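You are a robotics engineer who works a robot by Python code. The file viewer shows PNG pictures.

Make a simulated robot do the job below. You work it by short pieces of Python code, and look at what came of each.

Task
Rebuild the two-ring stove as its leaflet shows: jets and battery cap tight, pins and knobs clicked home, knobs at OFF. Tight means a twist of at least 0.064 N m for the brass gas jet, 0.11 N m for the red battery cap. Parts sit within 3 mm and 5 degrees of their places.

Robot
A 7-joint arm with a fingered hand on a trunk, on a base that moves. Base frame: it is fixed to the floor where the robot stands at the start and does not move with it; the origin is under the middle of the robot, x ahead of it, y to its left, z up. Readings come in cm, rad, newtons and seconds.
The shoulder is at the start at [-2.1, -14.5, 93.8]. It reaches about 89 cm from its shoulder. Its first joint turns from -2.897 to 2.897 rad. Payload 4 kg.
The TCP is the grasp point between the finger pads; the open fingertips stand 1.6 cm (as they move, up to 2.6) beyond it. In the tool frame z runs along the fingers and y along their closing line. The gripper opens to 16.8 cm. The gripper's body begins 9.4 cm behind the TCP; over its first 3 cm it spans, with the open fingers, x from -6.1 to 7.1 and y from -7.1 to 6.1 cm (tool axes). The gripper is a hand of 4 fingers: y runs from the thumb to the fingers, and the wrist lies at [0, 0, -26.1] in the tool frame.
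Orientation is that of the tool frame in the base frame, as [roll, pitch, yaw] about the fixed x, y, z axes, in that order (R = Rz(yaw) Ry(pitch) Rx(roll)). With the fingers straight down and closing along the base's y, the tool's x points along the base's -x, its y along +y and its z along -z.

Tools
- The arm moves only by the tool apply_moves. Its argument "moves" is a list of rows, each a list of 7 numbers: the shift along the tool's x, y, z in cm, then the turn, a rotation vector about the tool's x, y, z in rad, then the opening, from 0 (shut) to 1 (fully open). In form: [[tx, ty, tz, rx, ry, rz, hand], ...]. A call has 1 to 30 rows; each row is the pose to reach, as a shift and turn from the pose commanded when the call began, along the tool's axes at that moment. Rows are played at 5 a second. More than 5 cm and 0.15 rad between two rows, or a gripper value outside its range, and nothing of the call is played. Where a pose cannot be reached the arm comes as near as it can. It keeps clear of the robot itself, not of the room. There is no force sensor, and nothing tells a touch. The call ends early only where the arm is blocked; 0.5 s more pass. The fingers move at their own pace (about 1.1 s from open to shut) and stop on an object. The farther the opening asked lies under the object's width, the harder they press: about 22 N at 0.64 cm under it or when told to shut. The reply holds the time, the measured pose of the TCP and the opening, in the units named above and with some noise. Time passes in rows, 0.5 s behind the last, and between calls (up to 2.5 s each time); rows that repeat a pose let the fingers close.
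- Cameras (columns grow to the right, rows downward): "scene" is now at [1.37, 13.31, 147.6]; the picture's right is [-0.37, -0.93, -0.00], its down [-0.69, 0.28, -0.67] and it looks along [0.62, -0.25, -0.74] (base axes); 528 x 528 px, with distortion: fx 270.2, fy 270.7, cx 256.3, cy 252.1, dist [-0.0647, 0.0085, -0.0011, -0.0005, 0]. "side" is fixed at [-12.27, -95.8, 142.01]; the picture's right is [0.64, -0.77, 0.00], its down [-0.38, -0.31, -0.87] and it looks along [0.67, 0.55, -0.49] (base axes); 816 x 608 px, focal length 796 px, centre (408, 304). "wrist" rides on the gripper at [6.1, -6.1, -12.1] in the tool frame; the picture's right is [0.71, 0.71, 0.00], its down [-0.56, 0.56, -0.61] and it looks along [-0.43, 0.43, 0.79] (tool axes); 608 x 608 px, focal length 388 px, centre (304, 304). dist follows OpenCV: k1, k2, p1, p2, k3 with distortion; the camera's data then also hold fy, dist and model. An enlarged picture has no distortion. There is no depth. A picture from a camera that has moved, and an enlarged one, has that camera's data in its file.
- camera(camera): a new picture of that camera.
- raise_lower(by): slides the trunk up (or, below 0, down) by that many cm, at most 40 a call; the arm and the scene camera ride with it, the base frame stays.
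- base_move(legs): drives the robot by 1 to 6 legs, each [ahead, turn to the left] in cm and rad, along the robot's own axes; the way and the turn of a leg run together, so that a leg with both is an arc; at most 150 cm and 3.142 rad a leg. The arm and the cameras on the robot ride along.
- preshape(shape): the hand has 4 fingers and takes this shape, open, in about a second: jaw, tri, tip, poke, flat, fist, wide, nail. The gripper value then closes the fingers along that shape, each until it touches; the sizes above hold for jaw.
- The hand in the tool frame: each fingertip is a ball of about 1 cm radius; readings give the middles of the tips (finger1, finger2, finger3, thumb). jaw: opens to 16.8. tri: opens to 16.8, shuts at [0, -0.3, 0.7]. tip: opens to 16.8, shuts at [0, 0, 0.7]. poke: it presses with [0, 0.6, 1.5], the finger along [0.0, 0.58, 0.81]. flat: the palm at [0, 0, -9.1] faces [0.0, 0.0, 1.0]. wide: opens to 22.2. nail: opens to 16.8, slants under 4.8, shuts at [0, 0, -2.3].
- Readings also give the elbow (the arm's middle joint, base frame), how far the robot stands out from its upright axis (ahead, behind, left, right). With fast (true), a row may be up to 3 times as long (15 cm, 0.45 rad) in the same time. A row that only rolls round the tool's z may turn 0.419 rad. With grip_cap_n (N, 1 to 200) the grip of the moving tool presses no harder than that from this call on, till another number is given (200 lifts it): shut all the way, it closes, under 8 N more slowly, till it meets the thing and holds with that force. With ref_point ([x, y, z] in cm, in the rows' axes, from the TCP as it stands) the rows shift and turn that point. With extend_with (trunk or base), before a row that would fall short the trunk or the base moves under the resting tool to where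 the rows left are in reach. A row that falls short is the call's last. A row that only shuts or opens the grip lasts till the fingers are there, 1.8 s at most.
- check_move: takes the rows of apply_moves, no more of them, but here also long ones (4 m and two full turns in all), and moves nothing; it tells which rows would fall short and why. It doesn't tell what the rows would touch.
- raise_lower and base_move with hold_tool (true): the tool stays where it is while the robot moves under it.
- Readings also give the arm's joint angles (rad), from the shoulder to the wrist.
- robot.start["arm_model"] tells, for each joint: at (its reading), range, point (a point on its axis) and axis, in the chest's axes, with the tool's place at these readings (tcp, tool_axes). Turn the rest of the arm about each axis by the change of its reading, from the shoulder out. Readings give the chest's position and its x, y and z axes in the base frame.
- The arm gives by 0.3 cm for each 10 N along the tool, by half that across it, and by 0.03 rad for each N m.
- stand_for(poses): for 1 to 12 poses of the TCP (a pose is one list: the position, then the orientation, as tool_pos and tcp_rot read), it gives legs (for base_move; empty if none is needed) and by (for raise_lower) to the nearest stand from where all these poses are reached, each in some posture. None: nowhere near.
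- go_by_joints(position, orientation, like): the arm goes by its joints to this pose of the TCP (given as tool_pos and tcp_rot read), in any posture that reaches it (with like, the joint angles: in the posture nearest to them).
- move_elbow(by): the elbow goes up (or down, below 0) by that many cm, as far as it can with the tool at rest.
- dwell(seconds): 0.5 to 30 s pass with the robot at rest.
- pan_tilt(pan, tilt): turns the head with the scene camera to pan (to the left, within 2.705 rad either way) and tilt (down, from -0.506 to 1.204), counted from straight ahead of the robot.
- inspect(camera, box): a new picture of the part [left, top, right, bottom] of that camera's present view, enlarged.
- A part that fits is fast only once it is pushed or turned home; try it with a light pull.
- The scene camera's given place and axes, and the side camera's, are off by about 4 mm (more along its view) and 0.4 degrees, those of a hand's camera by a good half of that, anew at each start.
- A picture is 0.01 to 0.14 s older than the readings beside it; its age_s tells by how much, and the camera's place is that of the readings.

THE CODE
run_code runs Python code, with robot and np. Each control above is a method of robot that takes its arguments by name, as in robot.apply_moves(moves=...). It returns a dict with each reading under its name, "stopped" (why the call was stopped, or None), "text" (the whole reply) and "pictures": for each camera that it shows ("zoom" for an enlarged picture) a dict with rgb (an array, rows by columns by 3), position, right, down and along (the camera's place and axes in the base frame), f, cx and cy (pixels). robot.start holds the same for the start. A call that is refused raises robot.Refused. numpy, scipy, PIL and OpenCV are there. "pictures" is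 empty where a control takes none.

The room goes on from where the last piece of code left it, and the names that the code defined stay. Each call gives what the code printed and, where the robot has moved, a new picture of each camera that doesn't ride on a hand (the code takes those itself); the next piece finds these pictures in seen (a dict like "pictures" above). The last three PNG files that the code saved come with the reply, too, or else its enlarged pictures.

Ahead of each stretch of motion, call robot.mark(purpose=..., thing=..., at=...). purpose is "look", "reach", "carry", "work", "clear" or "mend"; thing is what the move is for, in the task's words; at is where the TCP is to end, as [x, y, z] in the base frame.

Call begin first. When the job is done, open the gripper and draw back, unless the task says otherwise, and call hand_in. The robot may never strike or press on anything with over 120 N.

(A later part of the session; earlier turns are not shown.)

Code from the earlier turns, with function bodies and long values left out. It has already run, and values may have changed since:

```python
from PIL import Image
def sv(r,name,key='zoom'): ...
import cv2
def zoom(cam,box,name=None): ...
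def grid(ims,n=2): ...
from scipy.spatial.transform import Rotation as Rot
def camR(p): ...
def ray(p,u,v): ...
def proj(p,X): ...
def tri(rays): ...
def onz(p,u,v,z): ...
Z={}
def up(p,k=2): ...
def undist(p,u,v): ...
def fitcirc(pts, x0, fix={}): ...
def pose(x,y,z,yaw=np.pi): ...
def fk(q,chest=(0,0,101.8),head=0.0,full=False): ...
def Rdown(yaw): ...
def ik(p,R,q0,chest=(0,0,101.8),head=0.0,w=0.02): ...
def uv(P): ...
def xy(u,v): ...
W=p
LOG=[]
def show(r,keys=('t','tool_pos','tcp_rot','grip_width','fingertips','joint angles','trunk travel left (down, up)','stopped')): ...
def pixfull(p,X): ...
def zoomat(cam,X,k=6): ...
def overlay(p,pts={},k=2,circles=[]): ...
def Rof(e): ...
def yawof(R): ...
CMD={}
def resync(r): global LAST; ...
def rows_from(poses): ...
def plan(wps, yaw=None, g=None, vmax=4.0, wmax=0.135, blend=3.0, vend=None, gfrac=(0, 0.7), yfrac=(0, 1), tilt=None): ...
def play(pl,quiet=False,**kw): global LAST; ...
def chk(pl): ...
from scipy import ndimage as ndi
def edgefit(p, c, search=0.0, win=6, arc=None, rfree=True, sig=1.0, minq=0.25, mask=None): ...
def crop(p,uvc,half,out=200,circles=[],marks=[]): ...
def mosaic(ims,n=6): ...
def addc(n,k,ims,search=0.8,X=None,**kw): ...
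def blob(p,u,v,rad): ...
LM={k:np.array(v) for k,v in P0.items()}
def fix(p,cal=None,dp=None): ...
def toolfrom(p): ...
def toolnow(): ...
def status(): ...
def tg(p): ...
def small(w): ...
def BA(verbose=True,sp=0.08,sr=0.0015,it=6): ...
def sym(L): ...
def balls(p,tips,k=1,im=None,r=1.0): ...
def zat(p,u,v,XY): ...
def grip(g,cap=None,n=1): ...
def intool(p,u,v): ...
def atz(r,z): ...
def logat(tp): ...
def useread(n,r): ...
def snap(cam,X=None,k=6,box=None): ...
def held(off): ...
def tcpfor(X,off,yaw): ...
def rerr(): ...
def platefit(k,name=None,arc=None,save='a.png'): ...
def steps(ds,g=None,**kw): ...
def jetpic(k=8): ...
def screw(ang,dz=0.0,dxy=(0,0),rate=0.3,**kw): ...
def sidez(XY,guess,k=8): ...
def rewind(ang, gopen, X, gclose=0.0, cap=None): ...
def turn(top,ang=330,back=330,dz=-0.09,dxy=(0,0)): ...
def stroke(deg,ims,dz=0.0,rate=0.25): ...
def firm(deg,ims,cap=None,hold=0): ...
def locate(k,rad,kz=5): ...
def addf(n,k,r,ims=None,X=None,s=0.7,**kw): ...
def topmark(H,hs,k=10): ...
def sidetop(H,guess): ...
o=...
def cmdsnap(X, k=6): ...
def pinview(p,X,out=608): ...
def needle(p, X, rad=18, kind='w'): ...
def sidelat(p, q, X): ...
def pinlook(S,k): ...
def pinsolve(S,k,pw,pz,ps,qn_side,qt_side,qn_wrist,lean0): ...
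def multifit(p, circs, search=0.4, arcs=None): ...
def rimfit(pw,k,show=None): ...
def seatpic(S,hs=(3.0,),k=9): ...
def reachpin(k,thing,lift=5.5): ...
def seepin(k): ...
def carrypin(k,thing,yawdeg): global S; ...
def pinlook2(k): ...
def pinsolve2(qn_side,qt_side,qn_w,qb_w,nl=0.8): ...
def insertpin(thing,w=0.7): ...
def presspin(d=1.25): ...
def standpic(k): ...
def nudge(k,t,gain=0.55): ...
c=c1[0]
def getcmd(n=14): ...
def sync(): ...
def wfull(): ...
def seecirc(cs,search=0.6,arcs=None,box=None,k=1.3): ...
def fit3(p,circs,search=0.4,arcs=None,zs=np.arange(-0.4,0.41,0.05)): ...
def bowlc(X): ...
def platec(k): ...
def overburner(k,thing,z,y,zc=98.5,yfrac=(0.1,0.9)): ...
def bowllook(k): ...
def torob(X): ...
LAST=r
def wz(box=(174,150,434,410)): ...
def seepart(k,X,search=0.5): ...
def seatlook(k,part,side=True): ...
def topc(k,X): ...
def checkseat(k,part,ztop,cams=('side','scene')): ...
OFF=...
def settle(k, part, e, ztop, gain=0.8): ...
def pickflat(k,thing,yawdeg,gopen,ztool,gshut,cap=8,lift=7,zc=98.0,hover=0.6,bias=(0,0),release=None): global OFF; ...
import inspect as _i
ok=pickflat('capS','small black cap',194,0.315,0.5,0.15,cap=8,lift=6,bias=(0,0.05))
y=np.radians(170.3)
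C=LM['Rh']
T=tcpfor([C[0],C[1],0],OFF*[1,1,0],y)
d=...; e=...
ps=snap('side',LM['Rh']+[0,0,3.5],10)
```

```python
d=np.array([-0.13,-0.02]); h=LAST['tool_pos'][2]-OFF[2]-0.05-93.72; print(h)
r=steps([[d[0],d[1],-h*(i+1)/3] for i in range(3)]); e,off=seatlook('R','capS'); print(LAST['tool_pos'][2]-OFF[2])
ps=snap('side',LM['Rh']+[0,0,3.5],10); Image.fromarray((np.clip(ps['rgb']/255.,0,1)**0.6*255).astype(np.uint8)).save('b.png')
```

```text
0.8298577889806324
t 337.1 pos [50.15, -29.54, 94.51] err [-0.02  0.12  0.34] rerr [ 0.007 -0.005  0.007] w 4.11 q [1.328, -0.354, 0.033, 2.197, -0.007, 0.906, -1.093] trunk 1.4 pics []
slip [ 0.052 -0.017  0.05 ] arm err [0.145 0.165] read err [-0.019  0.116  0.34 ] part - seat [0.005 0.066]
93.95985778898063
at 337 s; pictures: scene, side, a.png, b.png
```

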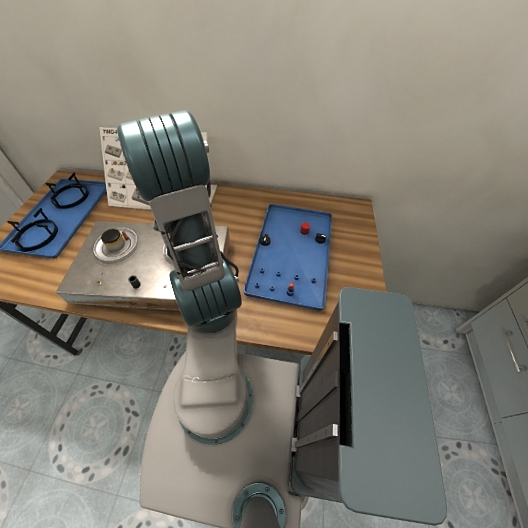

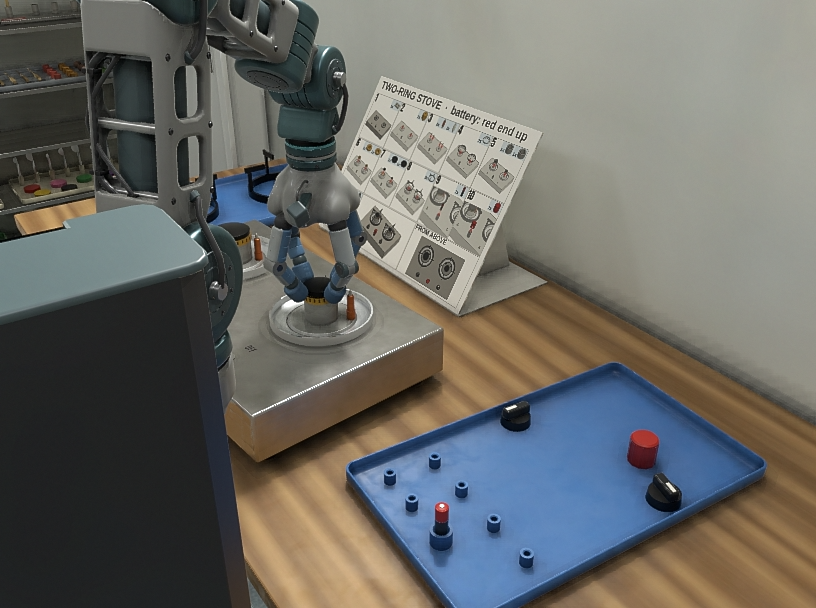

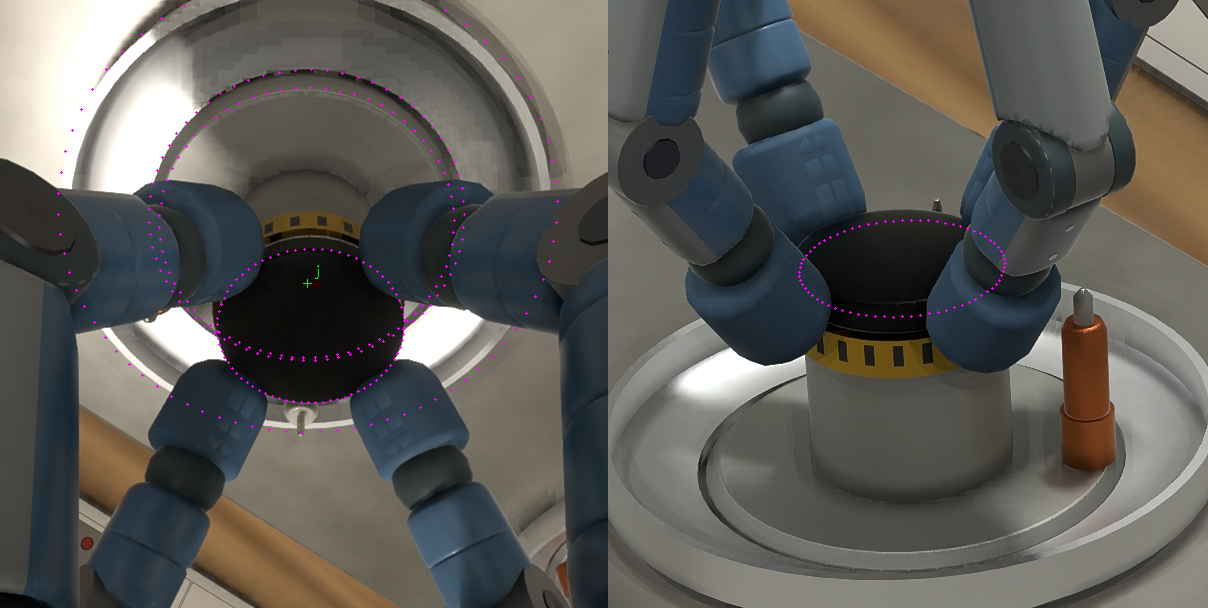

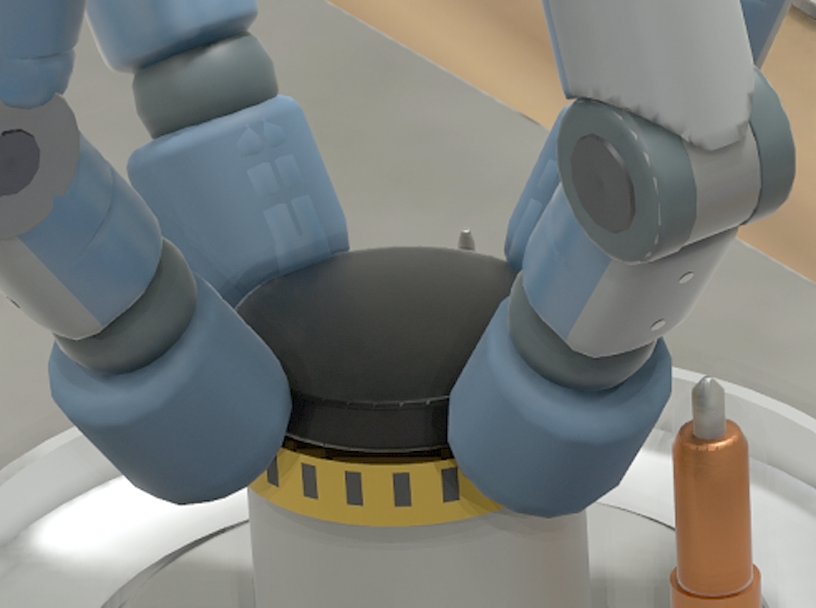

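```python
robot.mark(purpose='clear',thing='small black cap',at=list(np.round(CMD['p'],1)))
r=grip(0.35)
ps=snap('side',LM['Rh']+[0,0,3.5],10); Image.fromarray((np.clip(ps['rgb']/255.,0,1)**0.6*255).astype(np.uint8)).save('b.png')
print([k for k in Z]); print({k:np.round(v,2) for k,v in LM.items()})
```

```text
t 338.1 pos [50.02, -29.46, 94.39] err [-0.15  0.2   0.22] rerr [ 0.007 -0.004  0.01 ] w 6.04 q [1.328, -0.354, 0.033, 2.201, -0.009, 0.906, -1.093] trunk 1.4 pics []
tips [[3.86, -0.01, 0.63], [-0.02, 3.86, 0.64], [-3.86, -0.04, 0.57], [0.02, -3.91, 0.63]]
['sc_tray1', 'sc_tray2', 'sc_L', 'sc_R', 'sa0', 'sa1', 'sa2', 'sa3', 'sb0', 'sb1', 'sb2', 'sb3', 'sc_T1', 'sc_T2', 'sd_T1', 'sd_T2', 'sc_body', 'sc_body2', 's1_L', 's1_R', 's1_T', 's1_under', 'w0_R', 'w0', 's2_L', 's2_R', 's2_T', 'sd_Lsp', 'w1', 'sd1', 'w1a', 'w1b', 'sd_tr1', 'w2', 'w2a', 'w2b', 'w2c', 'sd2', 's3a', 'sd2b', 'w2d', 'w3', 'sd3', 'w4', 'w5', 'sd5', 'w6', 'sd6', 'w6b', 'w7', 'sd7', 'w8', 'w9', 'sd9', 'w10', 'sd10', 'w10b', 'sd11', 'w12', 'sd12', 'wRw', 'col', 'colside', 'sd_ringB', 'sd_ringS', 'sd_capB', 'sd_capS', 'sd_tray', 'sc_tr3', 'sc2_tube', 'sc2_Lsp', 'sc2_Rsp']
{'jet1': array([ 39.21, -50.76,  83.28]), 'jet2': array([ 37.61, -55.28,  83.28]), 'w1': array([ 44.6 , -52.95,  84.97]), 'w2': array([ 42.77, -58.13,  84.97]), 'o1': array([ 40.75, -63.77,  84.95]), 'o2': array([ 38.91, -68.96,  84.94]), 'bat': array([ 35.67, -60.71,  85.54]), 'baseB': array([ 50.39, -55.4 ,  83.77]), 'baseS': array([ 46.72, -62.28,  83.77]), 'ringS': array([ 53.3 , -64.97,  82.18]), 'ringB': array([ 64.98, -65.26,  82.18]), 'red': array([ 60.71, -70.96,  83.84]), 'capB': array([ 49.82, -72.2 ,  81.81]), 'k1mark': array([ 56.64, -55.44,  83.07]), 'k2mark': array([ 55.67, -76.44,  83.06]), 'Lh': array([54.22, -6.87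, 90.16]), 'Lw': array([57.36, -4.65, 90.36]), 'Lo': array([ 56.43, -10.  ,  90.36]), 'Rh': array([ 50.34, -29.51,  90.16]), 'Rw': array([ 53.48, -27.29,  90.36]), 'Ro': array([ 52.58, -32.62,  90.35]), 'tube': array([ 38.49, -15.82,  92.04]), 'Rsp': array([ 36.57, -27.15,  89.79]), 'Rp': array([ 50.34, -29.5 ,  89.14]), 'Lp': array([54.22, -6.87, 89.13]), 'capS': array([ 65.45, -75.68,  81.81]), 'bowl1': array([70.54, 30.35, 88.74]), 'bowl2': array([92.49, 24.26, 88.73])}
at 338 s; pictures: scene, side, b.png
```

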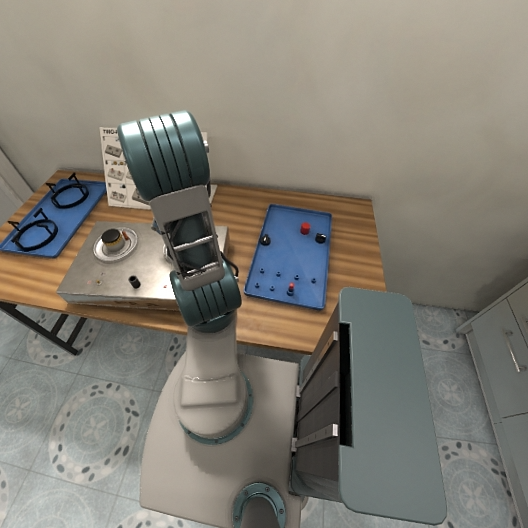

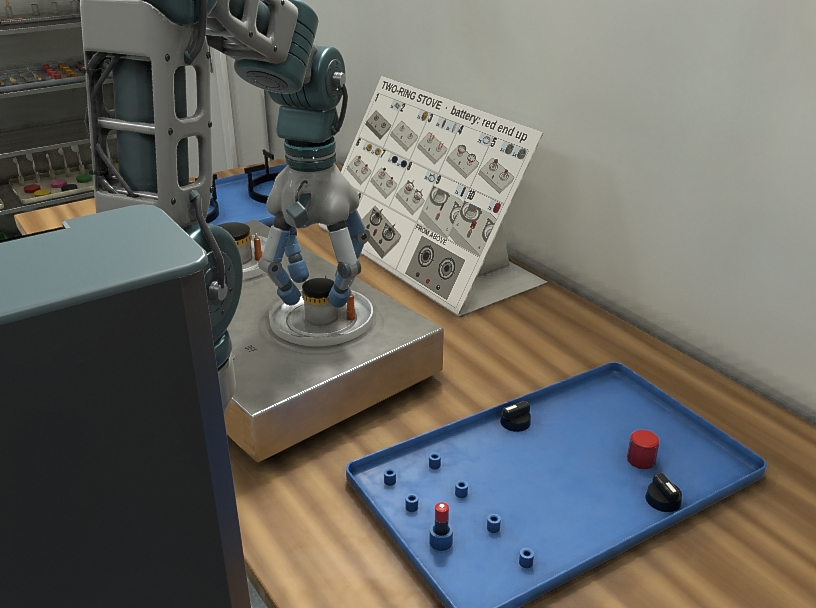

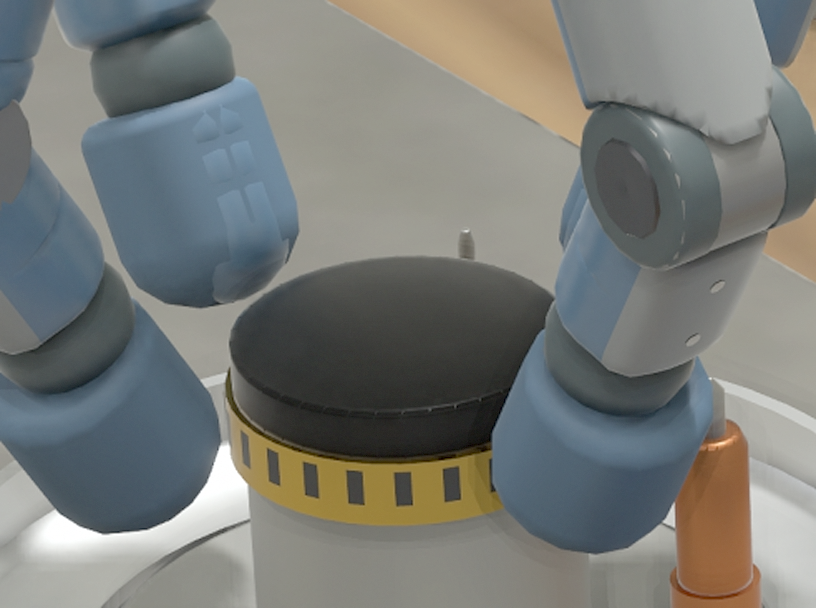

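```python
robot.mark(purpose='clear',thing='small black cap',at=[50.2,-29.7,100.5])
r=play(plan([[CMD['p'][0]+0.1,CMD['p'][1],100.5]]))
robot.mark(purpose='reach',thing='pan support',at=[68.4,32.7,100.5])
r=robot.base_move(legs=[[65,0]]); LAST=r; print(r['text']); sync(); print(CMD)
```

```text
t 339.0 pos [50.09, -29.69, 100.72] err [-0.18 -0.03  0.22] rerr [ 0.007 -0.004  0.01 ] w 6.03 q [1.351, -0.386, -0.065, 2.072, -0.012, 1.131, -1.08] trunk 1.4 pics []
t: 342.5
tool_pos: [68.05, 31.25, 100.72]
tcp_rot: [3.134, 0.004, 2.977]
grip_width: 6.03
shape: jaw
fingertips: [[3.86, -0.01, 0.63], [-0.02, 3.86, 0.64], [-3.86, -0.04, 0.57], [0.02, -3.91, 0.63]]
joint angles: [1.349, -0.384, -0.065, 2.07, -0.01, 1.133, -1.08]
elbow: [42.19, 22.34, 135.66]
trunk travel left (down, up): [-57.6, 1.4]
robot x, y, heading: [21.83, 17.31, 1.277]
stands out: [34.9, 25.8, 26.7, 48.8]
chest position: [22.11, 17.16, 109.18]
chest axes: [[0.2857, 0.9583, 0.0005], [-0.9583, 0.2857, 0.0001], [-0.0001, -0.0005, 1.0]]
head pan, tilt: [-1.398, 0.901]
cmd [ 68.184  31.262 100.674] vs mine [ 50.269 -29.656 100.5  ] drot [-0.004  0.007  0.01 ] fit 0.09814622050248545
{'g': np.float64(0.35), 'p': array([ 68.184,  31.262, 100.674]), 'R': array([[-0.987,  0.159, -0.007],
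       [ 0.159,  0.987, -0.004],
       [ 0.006, -0.005, -1.   ]]), 'yaw': np.float64(2.98218465151004)}
at 343 s; pictures: scene, side
```

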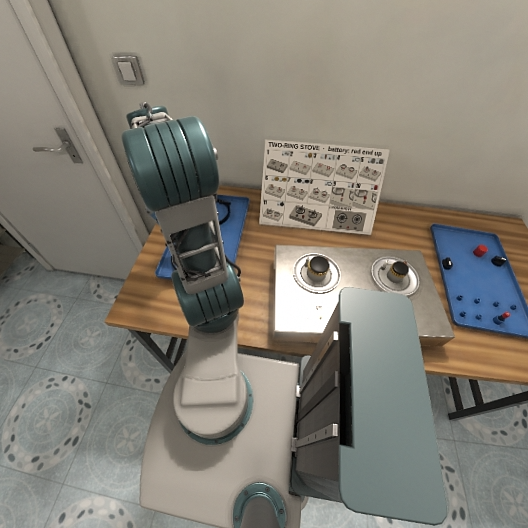

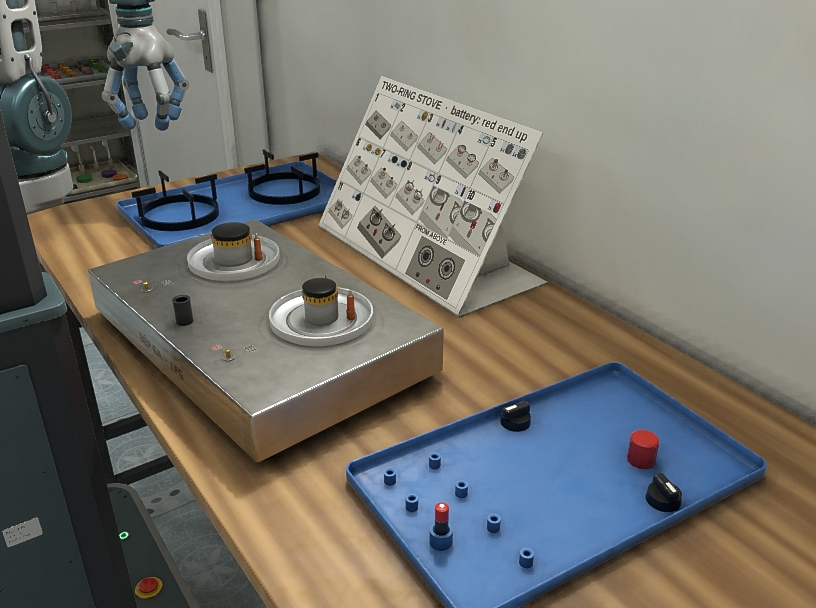

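```python
Z['sd3_L']=snap('side',LM['Lh']+[0,0,2],7); Z['sd3_R']=snap('side',LM['Rh']+[0,0,2],7)
Z['sd3_tube']=snap('side',LM['tube']-[0,0,1.5],12); Z['sd3_Lsp']=snap('side',np.array([40.4,-4.6,89.3]),12); Z['sd3_Rsp']=snap('side',LM['Rsp']-[0,0,0.5],12)
Z['sd3_s1']=snap('side',np.array([70.54,30.35,84]),7); Z['sd3_s2']=snap('side',np.array([92.49,24.26,84]),7)
Z['w_s1']=wfull()
Image.fromarray(np.vstack([np.hstack([Z['sd3_L']['rgb'],Z['sd3_R']['rgb']]),np.hstack([Z['sd3_s1']['rgb'],Z['sd3_s2']['rgb']])])).save('a.png')
def supc(X): return [[X[0],X[1],X[2],7.52],[X[0],X[1],X[2],6.95]]
Image.fromarray(overlay(fix(Z['w_s1']),{},2,supc([70.54,30.35,82.12]))).save('b.png')
l1=snap('scene',box=[322,176,384,238]); l2=snap('scene',box=[262,176,330,244])
Image.fromarray(np.hstack([cv2.resize(l['rgb'],None,fx=1.7,fy=1.7,interpolation=cv2.INTER_CUBIC) for l in (l2,l1)])).save('c.png')
```

```text
at 343 s; pictures: a.png, b.png, c.png
```

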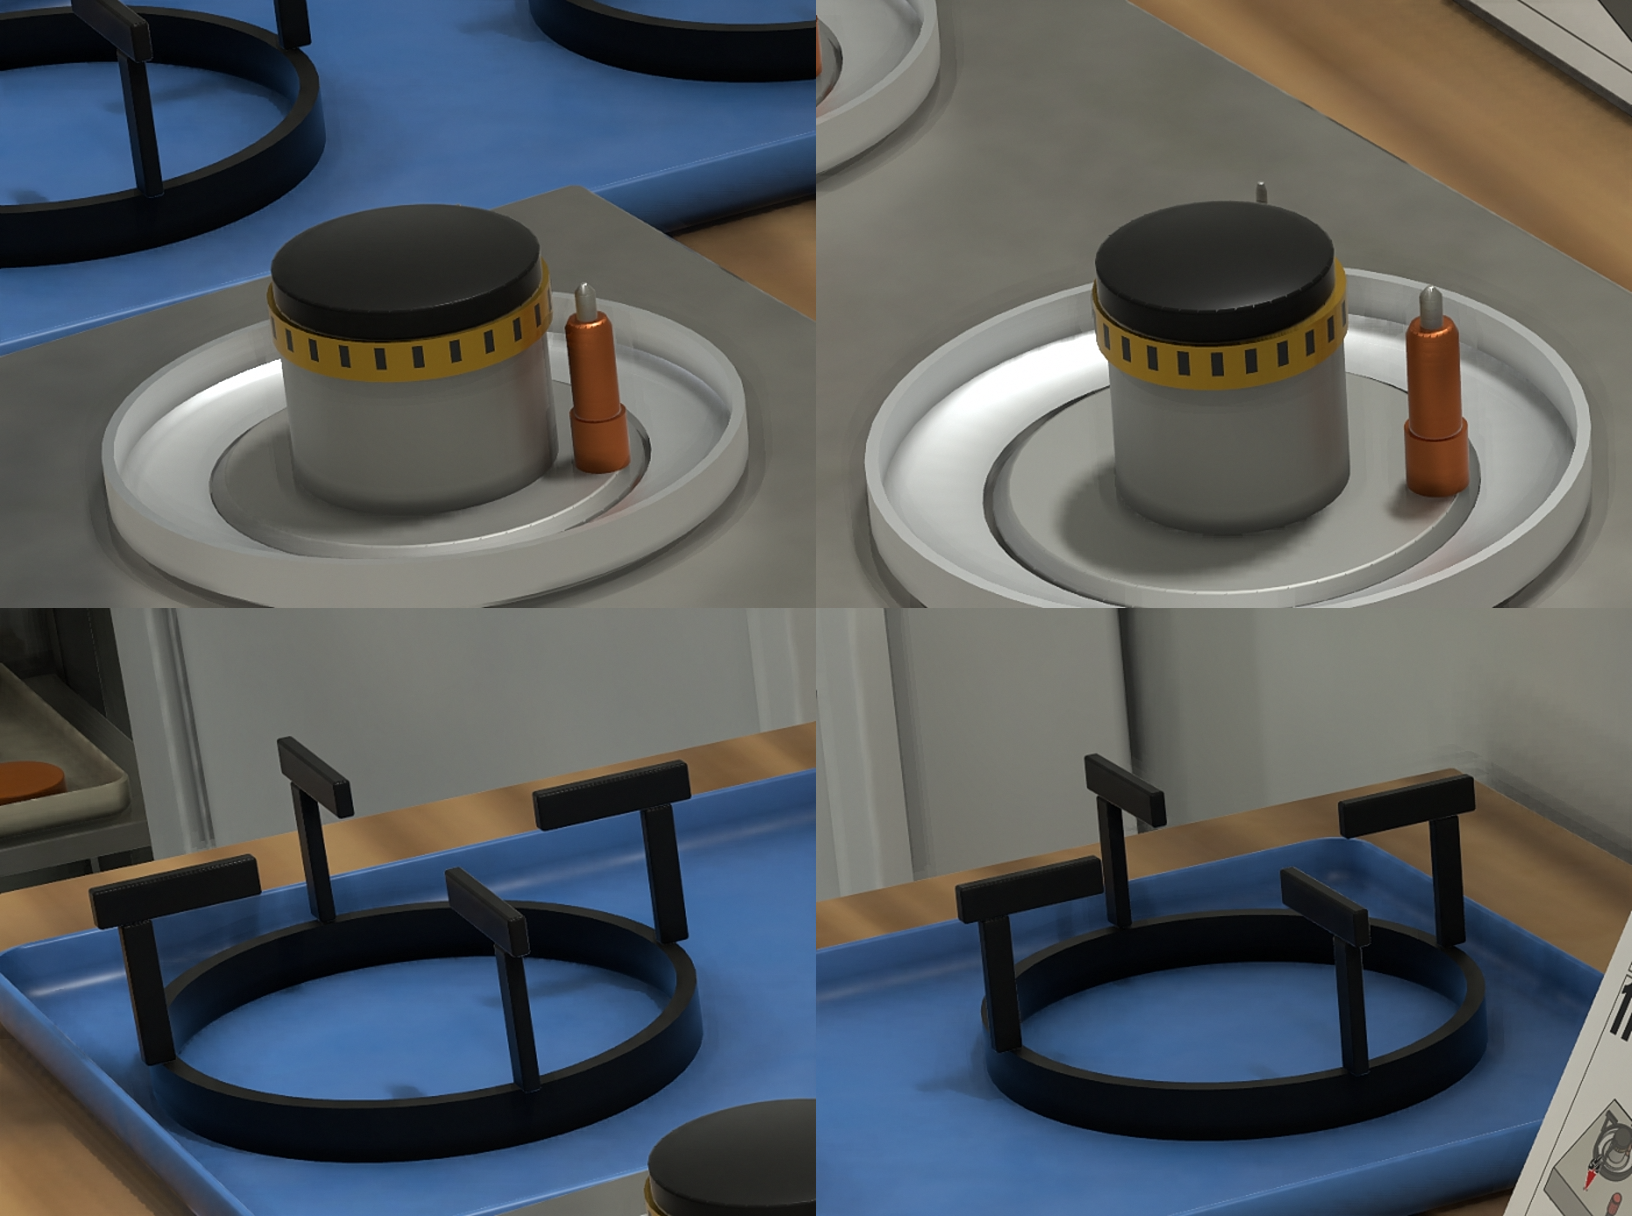

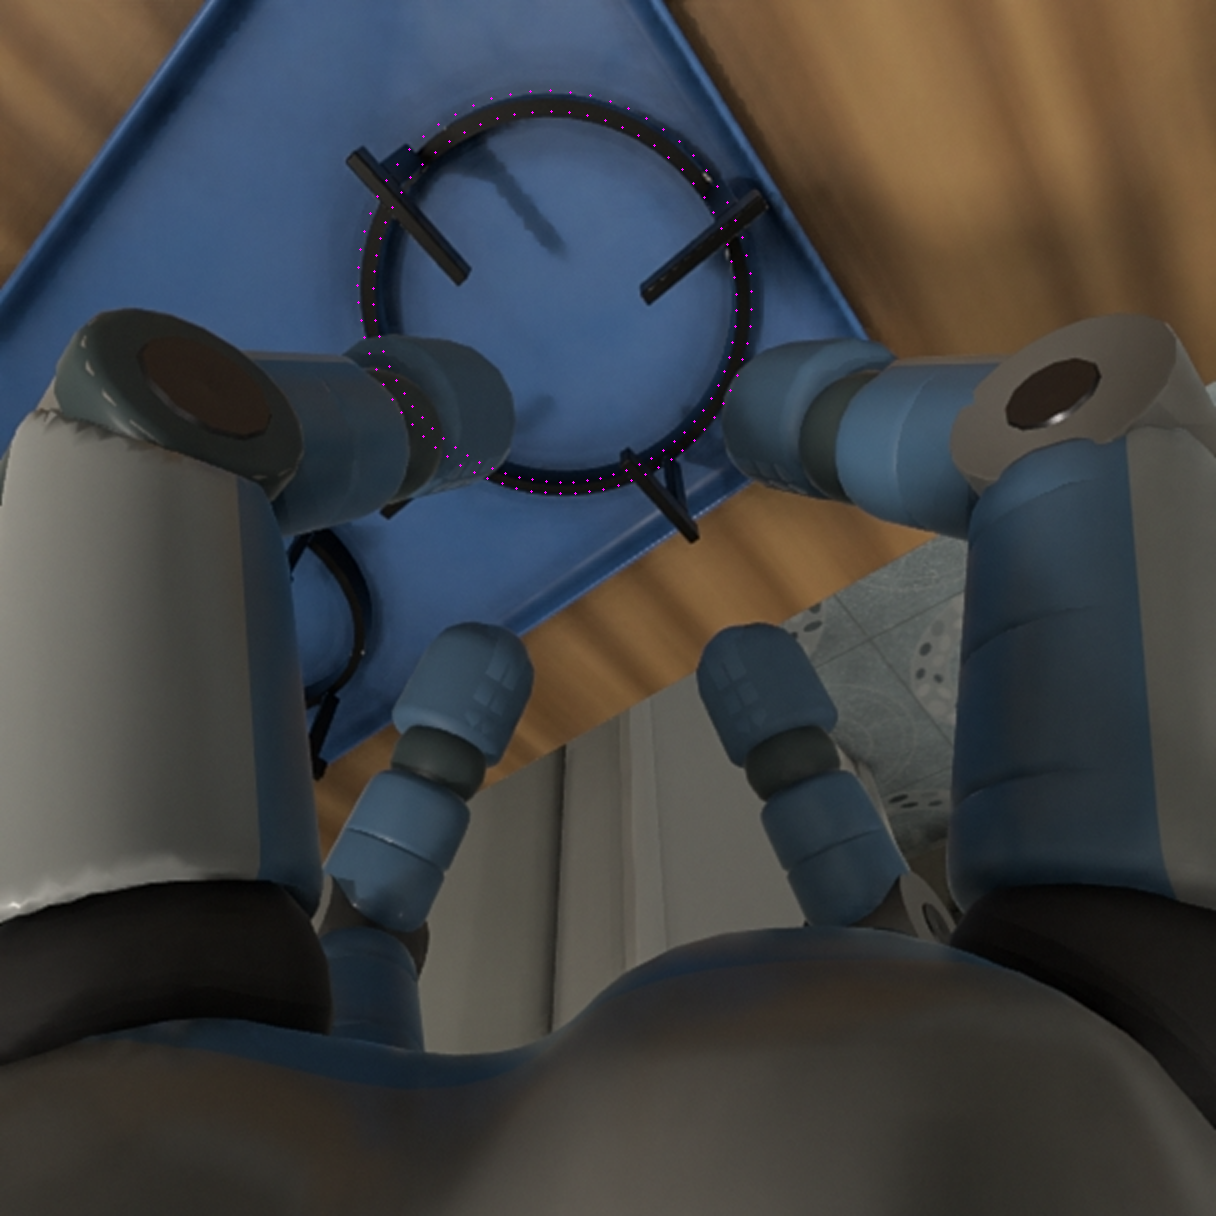

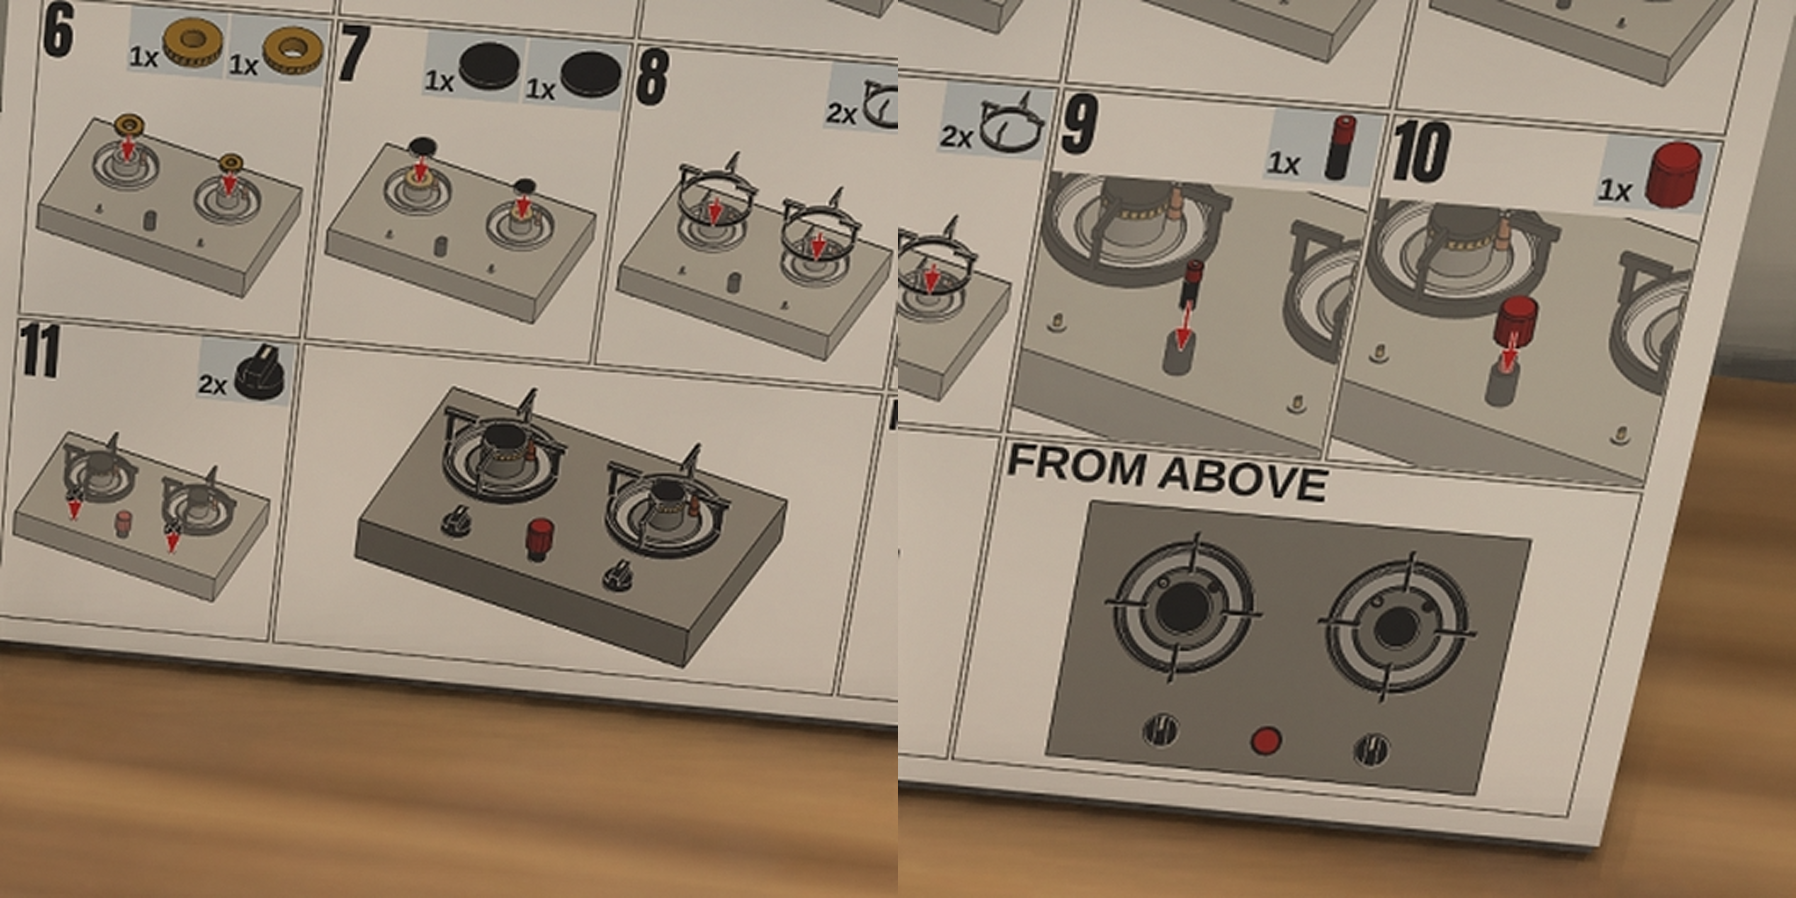

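```python
pf=fix(Z['w_s1'])
pts={'Ai':(464,275),'Ao':(354,153),'Bi':(645,294),'Bo':(762,199),'Ci':(626,455),'Co':(692,537),'Do':(388,512)}
W={k:onz(pf,np.array(v)/2,87.32) for k,v in pts.items()}
o=multifit(Z['w_s1'],supc([70.54,30.35,82.12]),0.5); c=np.array([70.54,30.35])+o; print(o,c)
for k,v in W.items(): d=v[:2]-c; print(k,np.round(v,2),np.linalg.norm(d).round(2),np.degrees(np.arctan2(d[1],d[0])).round(1))
def edgescore(p,P,T):
    # P: (n,m,3) hypotheses of m edge points, T: tangents (m,3) or (n,m,3)
    pf=fix(p); im=ndi.gaussian_filter(p['rgb'].astype(float),(0.9,0.9,0)); gx=np.stack([ndi.sobel(im[...,k],1) for k in range(3)],-1); gy=np.stack([ndi.sobel(im[...,k],0) for k in range(3)],-1)
    q=proj(pf,P); t=proj(pf,P+1e-3*T)-q; t/=np.linalg.norm(t,axis=-1,keepdims=True); co=[q[...,1]-0.5,q[...,0]-0.5]
    v=np.sqrt(sum((ndi.map_coordinates(gx[...,k],co,order=1)*t[...,1]-ndi.map_coordinates(gy[...,k],co,order=1)*t[...,0])**2 for k in range(3)))
    return np.sqrt(v).mean(-1)
def prongpts(X,a,w=0.22):
    P=[];T=[]
    for i in range(4):
        u=np.array([np.cos(a+i*np.pi/2),np.sin(a+i*np.pi/2),0]); n=np.array([-u[1],u[0],0])
        for rr in np.linspace(4.0,8.3,12):
            for s in(-1,1): P.append(np.array(X)+[0,0,5.2]+rr*u+s*w*n); T.append(u)
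    return np.array(P),np.array(T)
def supover(p,X,a,k=1):
    im=overlay(fix(p),{},k,supc(X)); P,_=prongpts(X,a)
    for q in proj(fix(p),P)*k-0.5: cv2.circle(im,(int(round(q[0])),int(round(q[1]))),1,(0,255,0),-1)
    return im
for k,X in(('sd3_s1',[70.54,30.35,82.12]),('sd3_s2',[92.49,24.26,82.12])):
    print(k,multifit(Z[k],supc(X),0.5))
Image.fromarray(np.hstack([supover(Z['sd3_s1'],[70.54,30.35,82.12],np.radians(-14.7)),supover(Z['sd3_s2'],[92.49,24.26,82.12],np.radians(-14.7))])).save('a.png')
Image.fromarray(supover(Z['w_s1'],[*c,82.12],np.radians(-14.7),2)[:700,250:950]).save('b.png')
```

```text
Traceback (most recent call last):
  File "code118", line 3, in <module>
    W={k:onz(pf,np.array(v)/2,87.32) for k,v in pts.items()}
         ~~~^^^^^^^^^^^^^^^^^^^^^^^^
TypeError: onz() missing 1 required positional argument: 'z'
at 343 s; pictures: none, as the robot has not moved
```

```python
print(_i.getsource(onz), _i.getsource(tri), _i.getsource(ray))
W={k:onz(pf,*(np.array(v)/2),87.32) for k,v in pts.items()}
o=multifit(Z['w_s1'],supc([70.54,30.35,82.12]),0.5); c=np.array([70.54,30.35])+o; print(o,c)
for k,v in W.items(): d=v[:2]-c; print(k,np.round(v,2),np.linalg.norm(d).round(2),np.degrees(np.arctan2(d[1],d[0])).round(1))
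def edgescore(p,P,T):
    # P: (n,m,3) hypotheses of m edge points, T: tangents (m,3) or (n,m,3)
    pf=fix(p); im=ndi.gaussian_filter(p['rgb'].astype(float),(0.9,0.9,0)); gx=np.stack([ndi.sobel(im[...,k],1) for k in range(3)],-1); gy=np.stack([ndi.sobel(im[...,k],0) for k in range(3)],-1)
    q=proj(pf,P); t=proj(pf,P+1e-3*T)-q; t/=np.linalg.norm(t,axis=-1,keepdims=True); co=[q[...,1]-0.5,q[...,0]-0.5]
    v=np.sqrt(sum((ndi.map_coordinates(gx[...,k],co,order=1)*t[...,1]-ndi.map_coordinates(gy[...,k],co,order=1)*t[...,0])**2 for k in range(3)))
    return np.sqrt(v).mean(-1)
def prongpts(X,a,w=0.22):
    P=[];T=[]
    for i in range(4):
        u=np.array([np.cos(a+i*np.pi/2),np.sin(a+i*np.pi/2),0]); n=np.array([-u[1],u[0],0])
        for rr in np.linspace(4.0,8.3,12):
            for s in(-1,1): P.append(np.array(X)+[0,0,5.2]+rr*u+s*w*n); T.append(u)
    return np.array(P),np.array(T)
def supover(p,X,a,k=1):
    im=overlay(fix(p),{},k,supc(X)); P,_=prongpts(X,a)
    for q in proj(fix(p),P)*k-0.5: cv2.circle(im,(int(round(q[0])),int(round(q[1]))),1,(0,255,0),-1)
    return im
for k,X in(('sd3_s1',[70.54,30.35,82.12]),('sd3_s2',[92.49,24.26,82.12])):
    print(k,multifit(Z[k],supc(X),0.5))
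Image.fromarray(np.hstack([supover(Z['sd3_s1'],[70.54,30.35,82.12],np.radians(-14.7)),supover(Z['sd3_s2'],[92.49,24.26,82.12],np.radians(-14.7))])).save('a.png')
Image.fromarray(supover(Z['w_s1'],[*c,82.12],np.radians(-14.7),2)[:700,250:950]).save('b.png')
```

```text
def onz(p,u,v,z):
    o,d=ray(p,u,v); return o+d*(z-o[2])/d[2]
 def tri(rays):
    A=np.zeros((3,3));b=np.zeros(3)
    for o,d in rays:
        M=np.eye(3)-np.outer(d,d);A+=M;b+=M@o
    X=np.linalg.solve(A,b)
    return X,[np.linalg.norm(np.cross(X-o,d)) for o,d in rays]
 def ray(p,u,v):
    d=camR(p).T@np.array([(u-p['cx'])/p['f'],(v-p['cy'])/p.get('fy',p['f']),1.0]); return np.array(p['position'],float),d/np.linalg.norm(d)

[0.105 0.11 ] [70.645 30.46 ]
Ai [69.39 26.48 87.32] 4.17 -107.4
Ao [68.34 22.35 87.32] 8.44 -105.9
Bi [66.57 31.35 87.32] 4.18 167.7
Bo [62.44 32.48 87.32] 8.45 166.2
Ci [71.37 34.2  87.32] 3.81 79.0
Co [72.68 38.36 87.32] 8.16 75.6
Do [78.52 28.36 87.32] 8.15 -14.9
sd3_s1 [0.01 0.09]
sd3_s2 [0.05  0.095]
at 343 s; pictures: a.png, b.png
```

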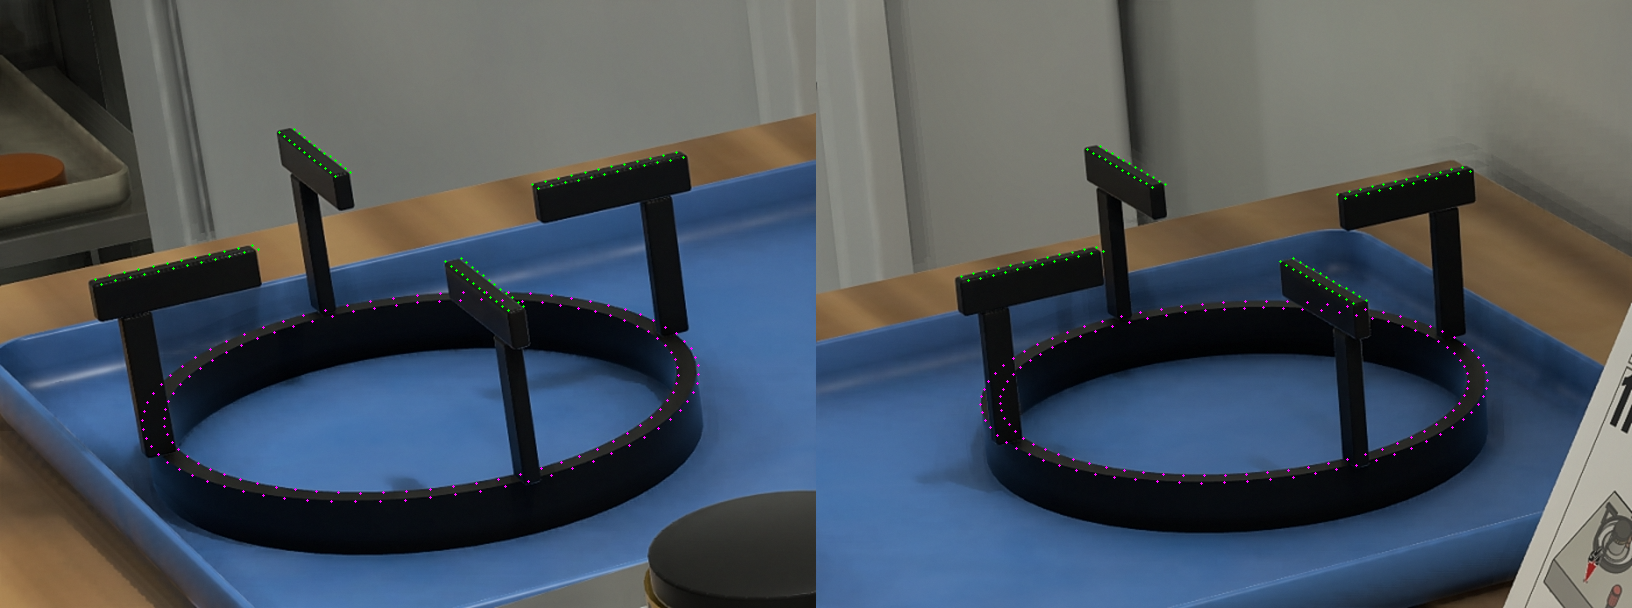

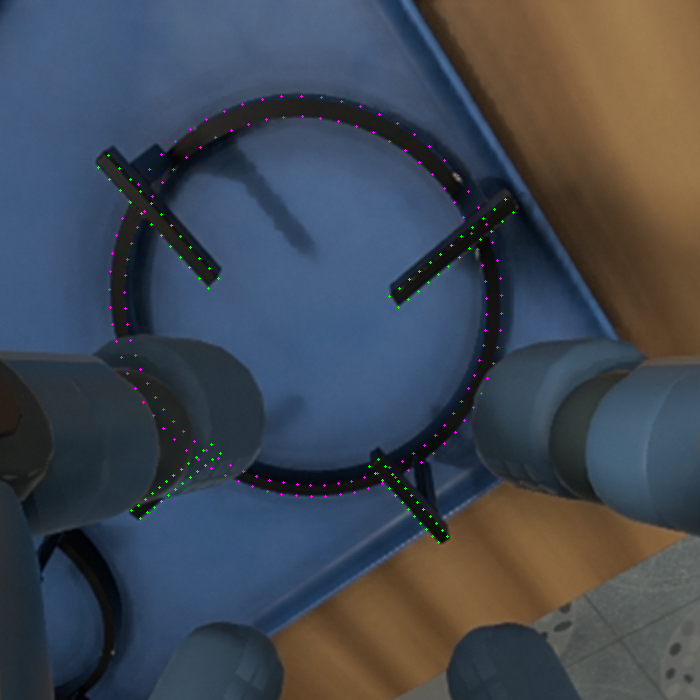

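```python
LM['sup1']=np.array([70.56,30.42,82.12]); LM['sup2']=np.array([92.53,24.33,82.12]); PA=np.radians(-14.7)
def supfit(p,X,a,search=0.5,da=4):
    # centre (3D) and prong angle from ring edges and prong edges
    th=np.linspace(0,2*np.pi,120,endpoint=False); X=np.array(X,float); pf=fix(p)
    def pts(X,a):
        P=[np.c_[X[0]+rr*np.cos(th),X[1]+rr*np.sin(th),X[2]+0*th] for rr in(7.52,6.95)]; T=[np.c_[-np.sin(th),np.cos(th),0*th]]*2
        Pp,Tp=prongpts(X,a); return np.vstack(P+[Pp]),np.vstack(T+[Tp])
    P,T=pts(X,a); q=proj(pf,P); h,w=p['rgb'].shape[:2]; m=(q[:,0]>15)&(q[:,0]<w-15)&(q[:,1]>15)&(q[:,1]<h-15)
    for rng,st,zs,aa in((search,0.05,np.arange(-0.4,0.41,0.1),[0]),(0.06,0.02,np.arange(-0.1,0.11,0.05),np.radians(np.arange(-da,da+0.1,0.5)))):
        g=np.arange(-rng,rng+1e-9,st); D=np.array([[x,y,z] for x in g for y in g for z in zs]); best=(-1,)
        for d in aa:
            P,T=pts(X,a+d); s=edgescore(p,P[m][None]+D[:,None],T[m][None]); 
            if s.max()>best[0]: best=(s.max(),D[s.argmax()],d)
        X=X+best[1]; a=a+best[2]
    return X,a
y=PA+np.radians(135); T=LM['sup1']+[0,0,0.28]
robot.mark(purpose='reach',thing='pan support',at=list(np.round(T,1)))
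r=play(plan([[T[0],T[1],93],T+[-0.05,-0.05,0.7]],yaw=y,g=1.0,blend=4,gfrac=(0,0.45),yfrac=(0,0.6),vmax=3.2))
p=wfull(); X,a=supfit(p,LM['sup1'],PA); print(X-LM['sup1'],np.degrees(a),'tool',p['tR'].T@(X-CMD['p']),r['fingertips'])
ps=snap('side',LM['sup1']+[0,0,2],6)
Image.fromarray(np.hstack([supover(p,X,a),supover(ps,LM['sup1'],PA)])).save('a.png')
```

```text
t 345.6 pos [70.69, 30.5, 83.32] err [0.18 0.13 0.22] rerr [ 0.012 -0.01  -0.009] w 16.75 q [1.227, -0.15, 0.382, 2.225, -0.01, 0.522, -0.312] trunk 1.4 pics []
[-0.1  -0.15 -0.2 ] -14.7 tool [-0.068 -0.11   1.178] [[9.33, 0.03, 0.73], [-0.01, 9.3, 0.66], [-9.36, 0.02, 0.56], [0.0, -9.33, 0.74]]
at 346 s; pictures: scene, side, a.png
```

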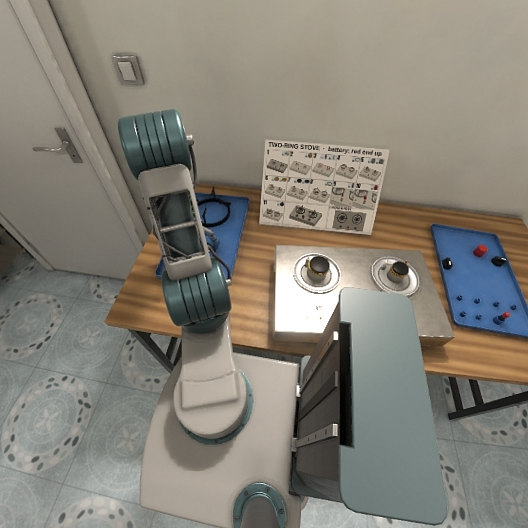

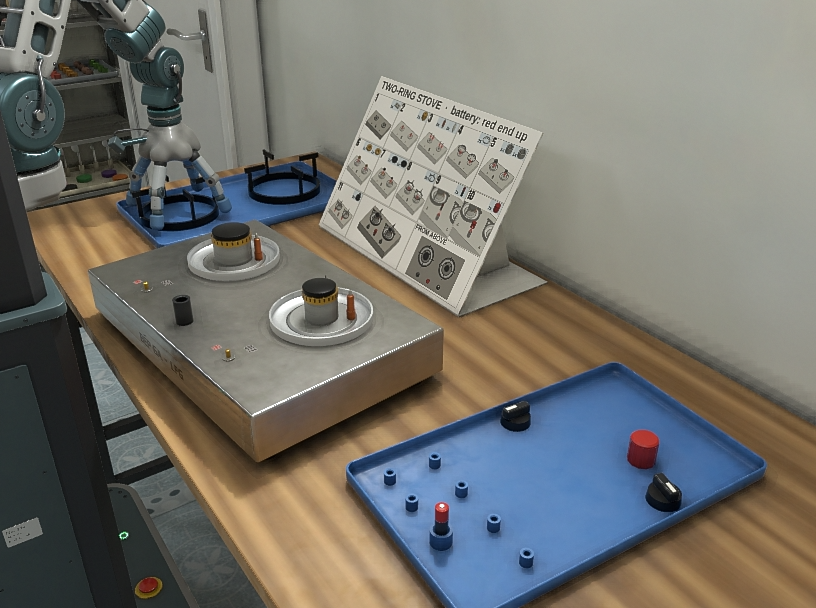

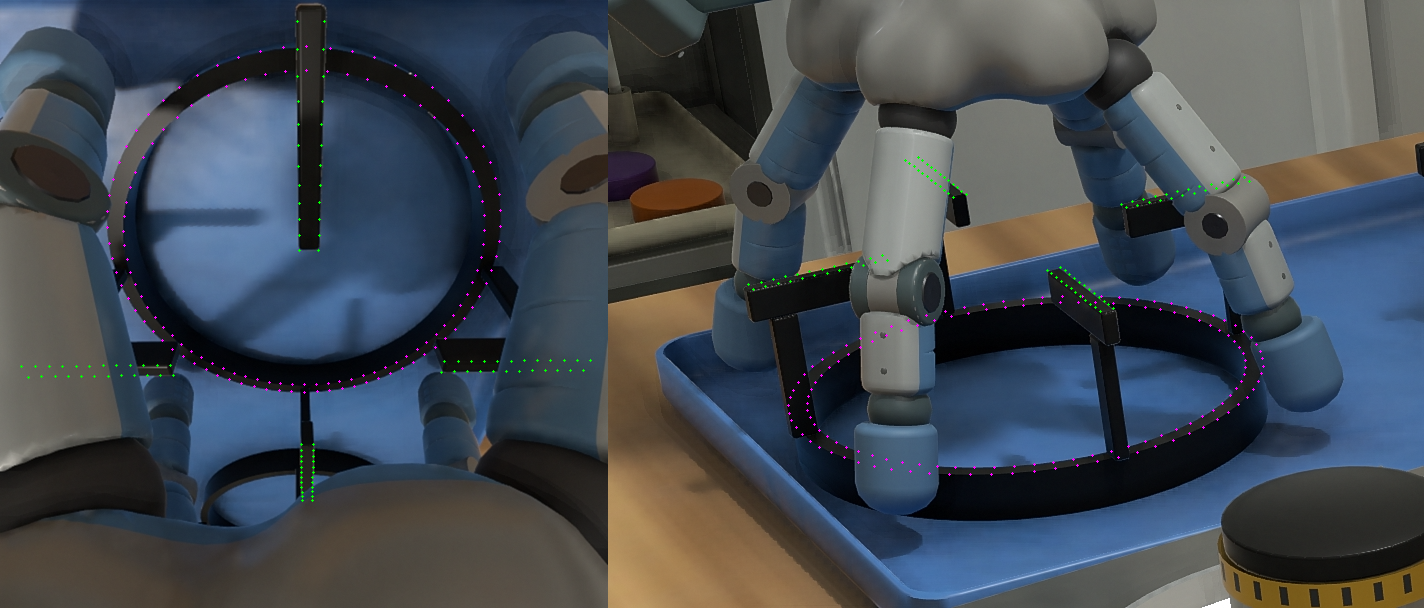

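```python
p_,R_=getcmd(); print(p_-CMD['p'], Rot.from_matrix(R_@CMD['R'].T).as_rotvec())
print([ (l[0], np.round(Rot.from_matrix(Rof(l[3]['tcp_rot'])@Rdown(l[2]).T).as_rotvec(),3).tolist()) for l in LOG[-75::4]])
```

```text
cmd [70.666 30.481 83.126] vs mine [70.51 30.37 83.1 ] drot [ 0.01  -0.004 -0.004] fit 0.08286186004786344
[0.156 0.111 0.026] [ 0.01  -0.004 -0.005]
[(177.8, [-0.001, 0.002, 0.002]), (186.0, [0.003, 0.001, -0.002]), (191.7, [0.002, -0.003, -0.003]), (200.2, [0.002, -0.001, 0.004]), (206.4, [-0.004, -0.003, 0.0]), (235.5, [-0.0, -0.005, -0.001]), (244.4, [-0.003, -0.006, -0.002]), (251.9, [-0.003, -0.006, -0.002]), (261.6, [0.006, -0.005, 0.009]), (268.6, [0.007, -0.004, 0.005]), (276.6, [0.005, 0.0, 0.006]), (283.2, [0.004, -0.002, 0.007]), (292.3, [0.003, 0.002, 0.01]), (298.5, [0.009, -0.002, 0.002]), (306.1, [0.004, -0.001, 0.008]), (314.4, [0.006, -0.002, 0.007]), (322.8, [0.005, -0.003, 0.004]), (331.1, [0.004, -0.003, 0.005]), (338.1, [0.007, -0.004, 0.01])]
at 346 s; pictures: scene, side
```

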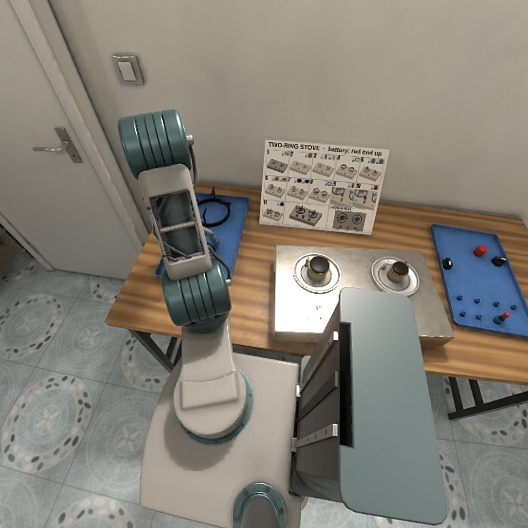

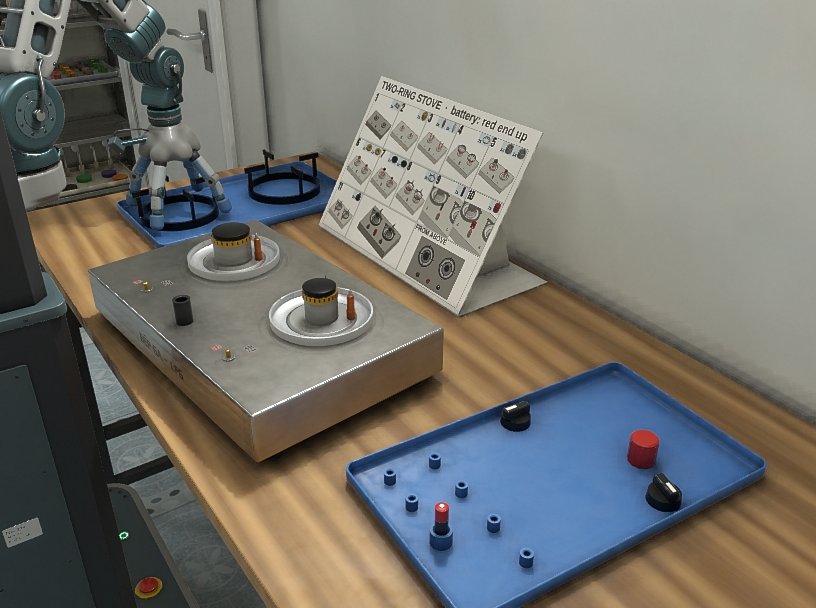

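```python
CMD['p']=CMD['p']+[0.156,0.111,0.026]; CMD['R']=Rot.from_rotvec([0.011,-0.007,-0.007]).as_matrix()@CMD['R']
y=PA+np.radians(135); T=np.r_[LM['sup1'][:2]+[0.03,0.03],82.3]
r=play(([((CMD['p']+T)/2,Rdown(y),1.0),(T,Rdown(y),1.0)],y))
p=wfull(); X,a=supfit(p,LM['sup1'],PA); t=p['tR'].T@(X-CMD['p']); print(X-LM['sup1'],np.degrees(a),'tool',t)
if np.linalg.norm(t[:2])<0.25 and 0.1<t[2]<0.5:
    r=grip(0.8,15); p=wfull(); X,a=supfit(p,LM['sup1'],PA); OFF=p['tR'].T@(X-CMD['p']); AOFF=a-yawof(p['tR']); print(OFF,np.degrees(AOFF))
ps=snap('side',LM['sup1']+[0,0,2],6)
Image.fromarray(np.hstack([supover(p,X,a),supover(ps,LM['sup1'],PA)])).save('a.png')
```

```text
t 346.4 pos [70.56, 30.65, 82.42] err [-0.03  0.2   0.12] rerr [ 0.004 -0.001 -0.001] w 16.75 q [1.223, -0.152, 0.415, 2.215, -0.003, 0.508, -0.319] trunk 1.4 pics []
[ 0.05 -0.1  -0.1 ] -14.7 tool [-0.123 -0.049  0.28 ]
t 347.4 pos [70.5, 30.46, 82.5] err [-0.09  0.01  0.2 ] rerr [ 0.004 -0.001 -0.001] w 15.3 q [1.223, -0.152, 0.414, 2.217, -0.005, 0.511, -0.319] trunk 1.4 pics []
tips [[8.19, -0.01, 0.79], [0.02, 8.14, 0.79], [-8.3, -0.01, 0.82], [0.0, -8.17, 0.81]]
[-0.125 -0.027  0.43 ] -135.4638411979598
at 347 s; pictures: scene, side, a.png
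```

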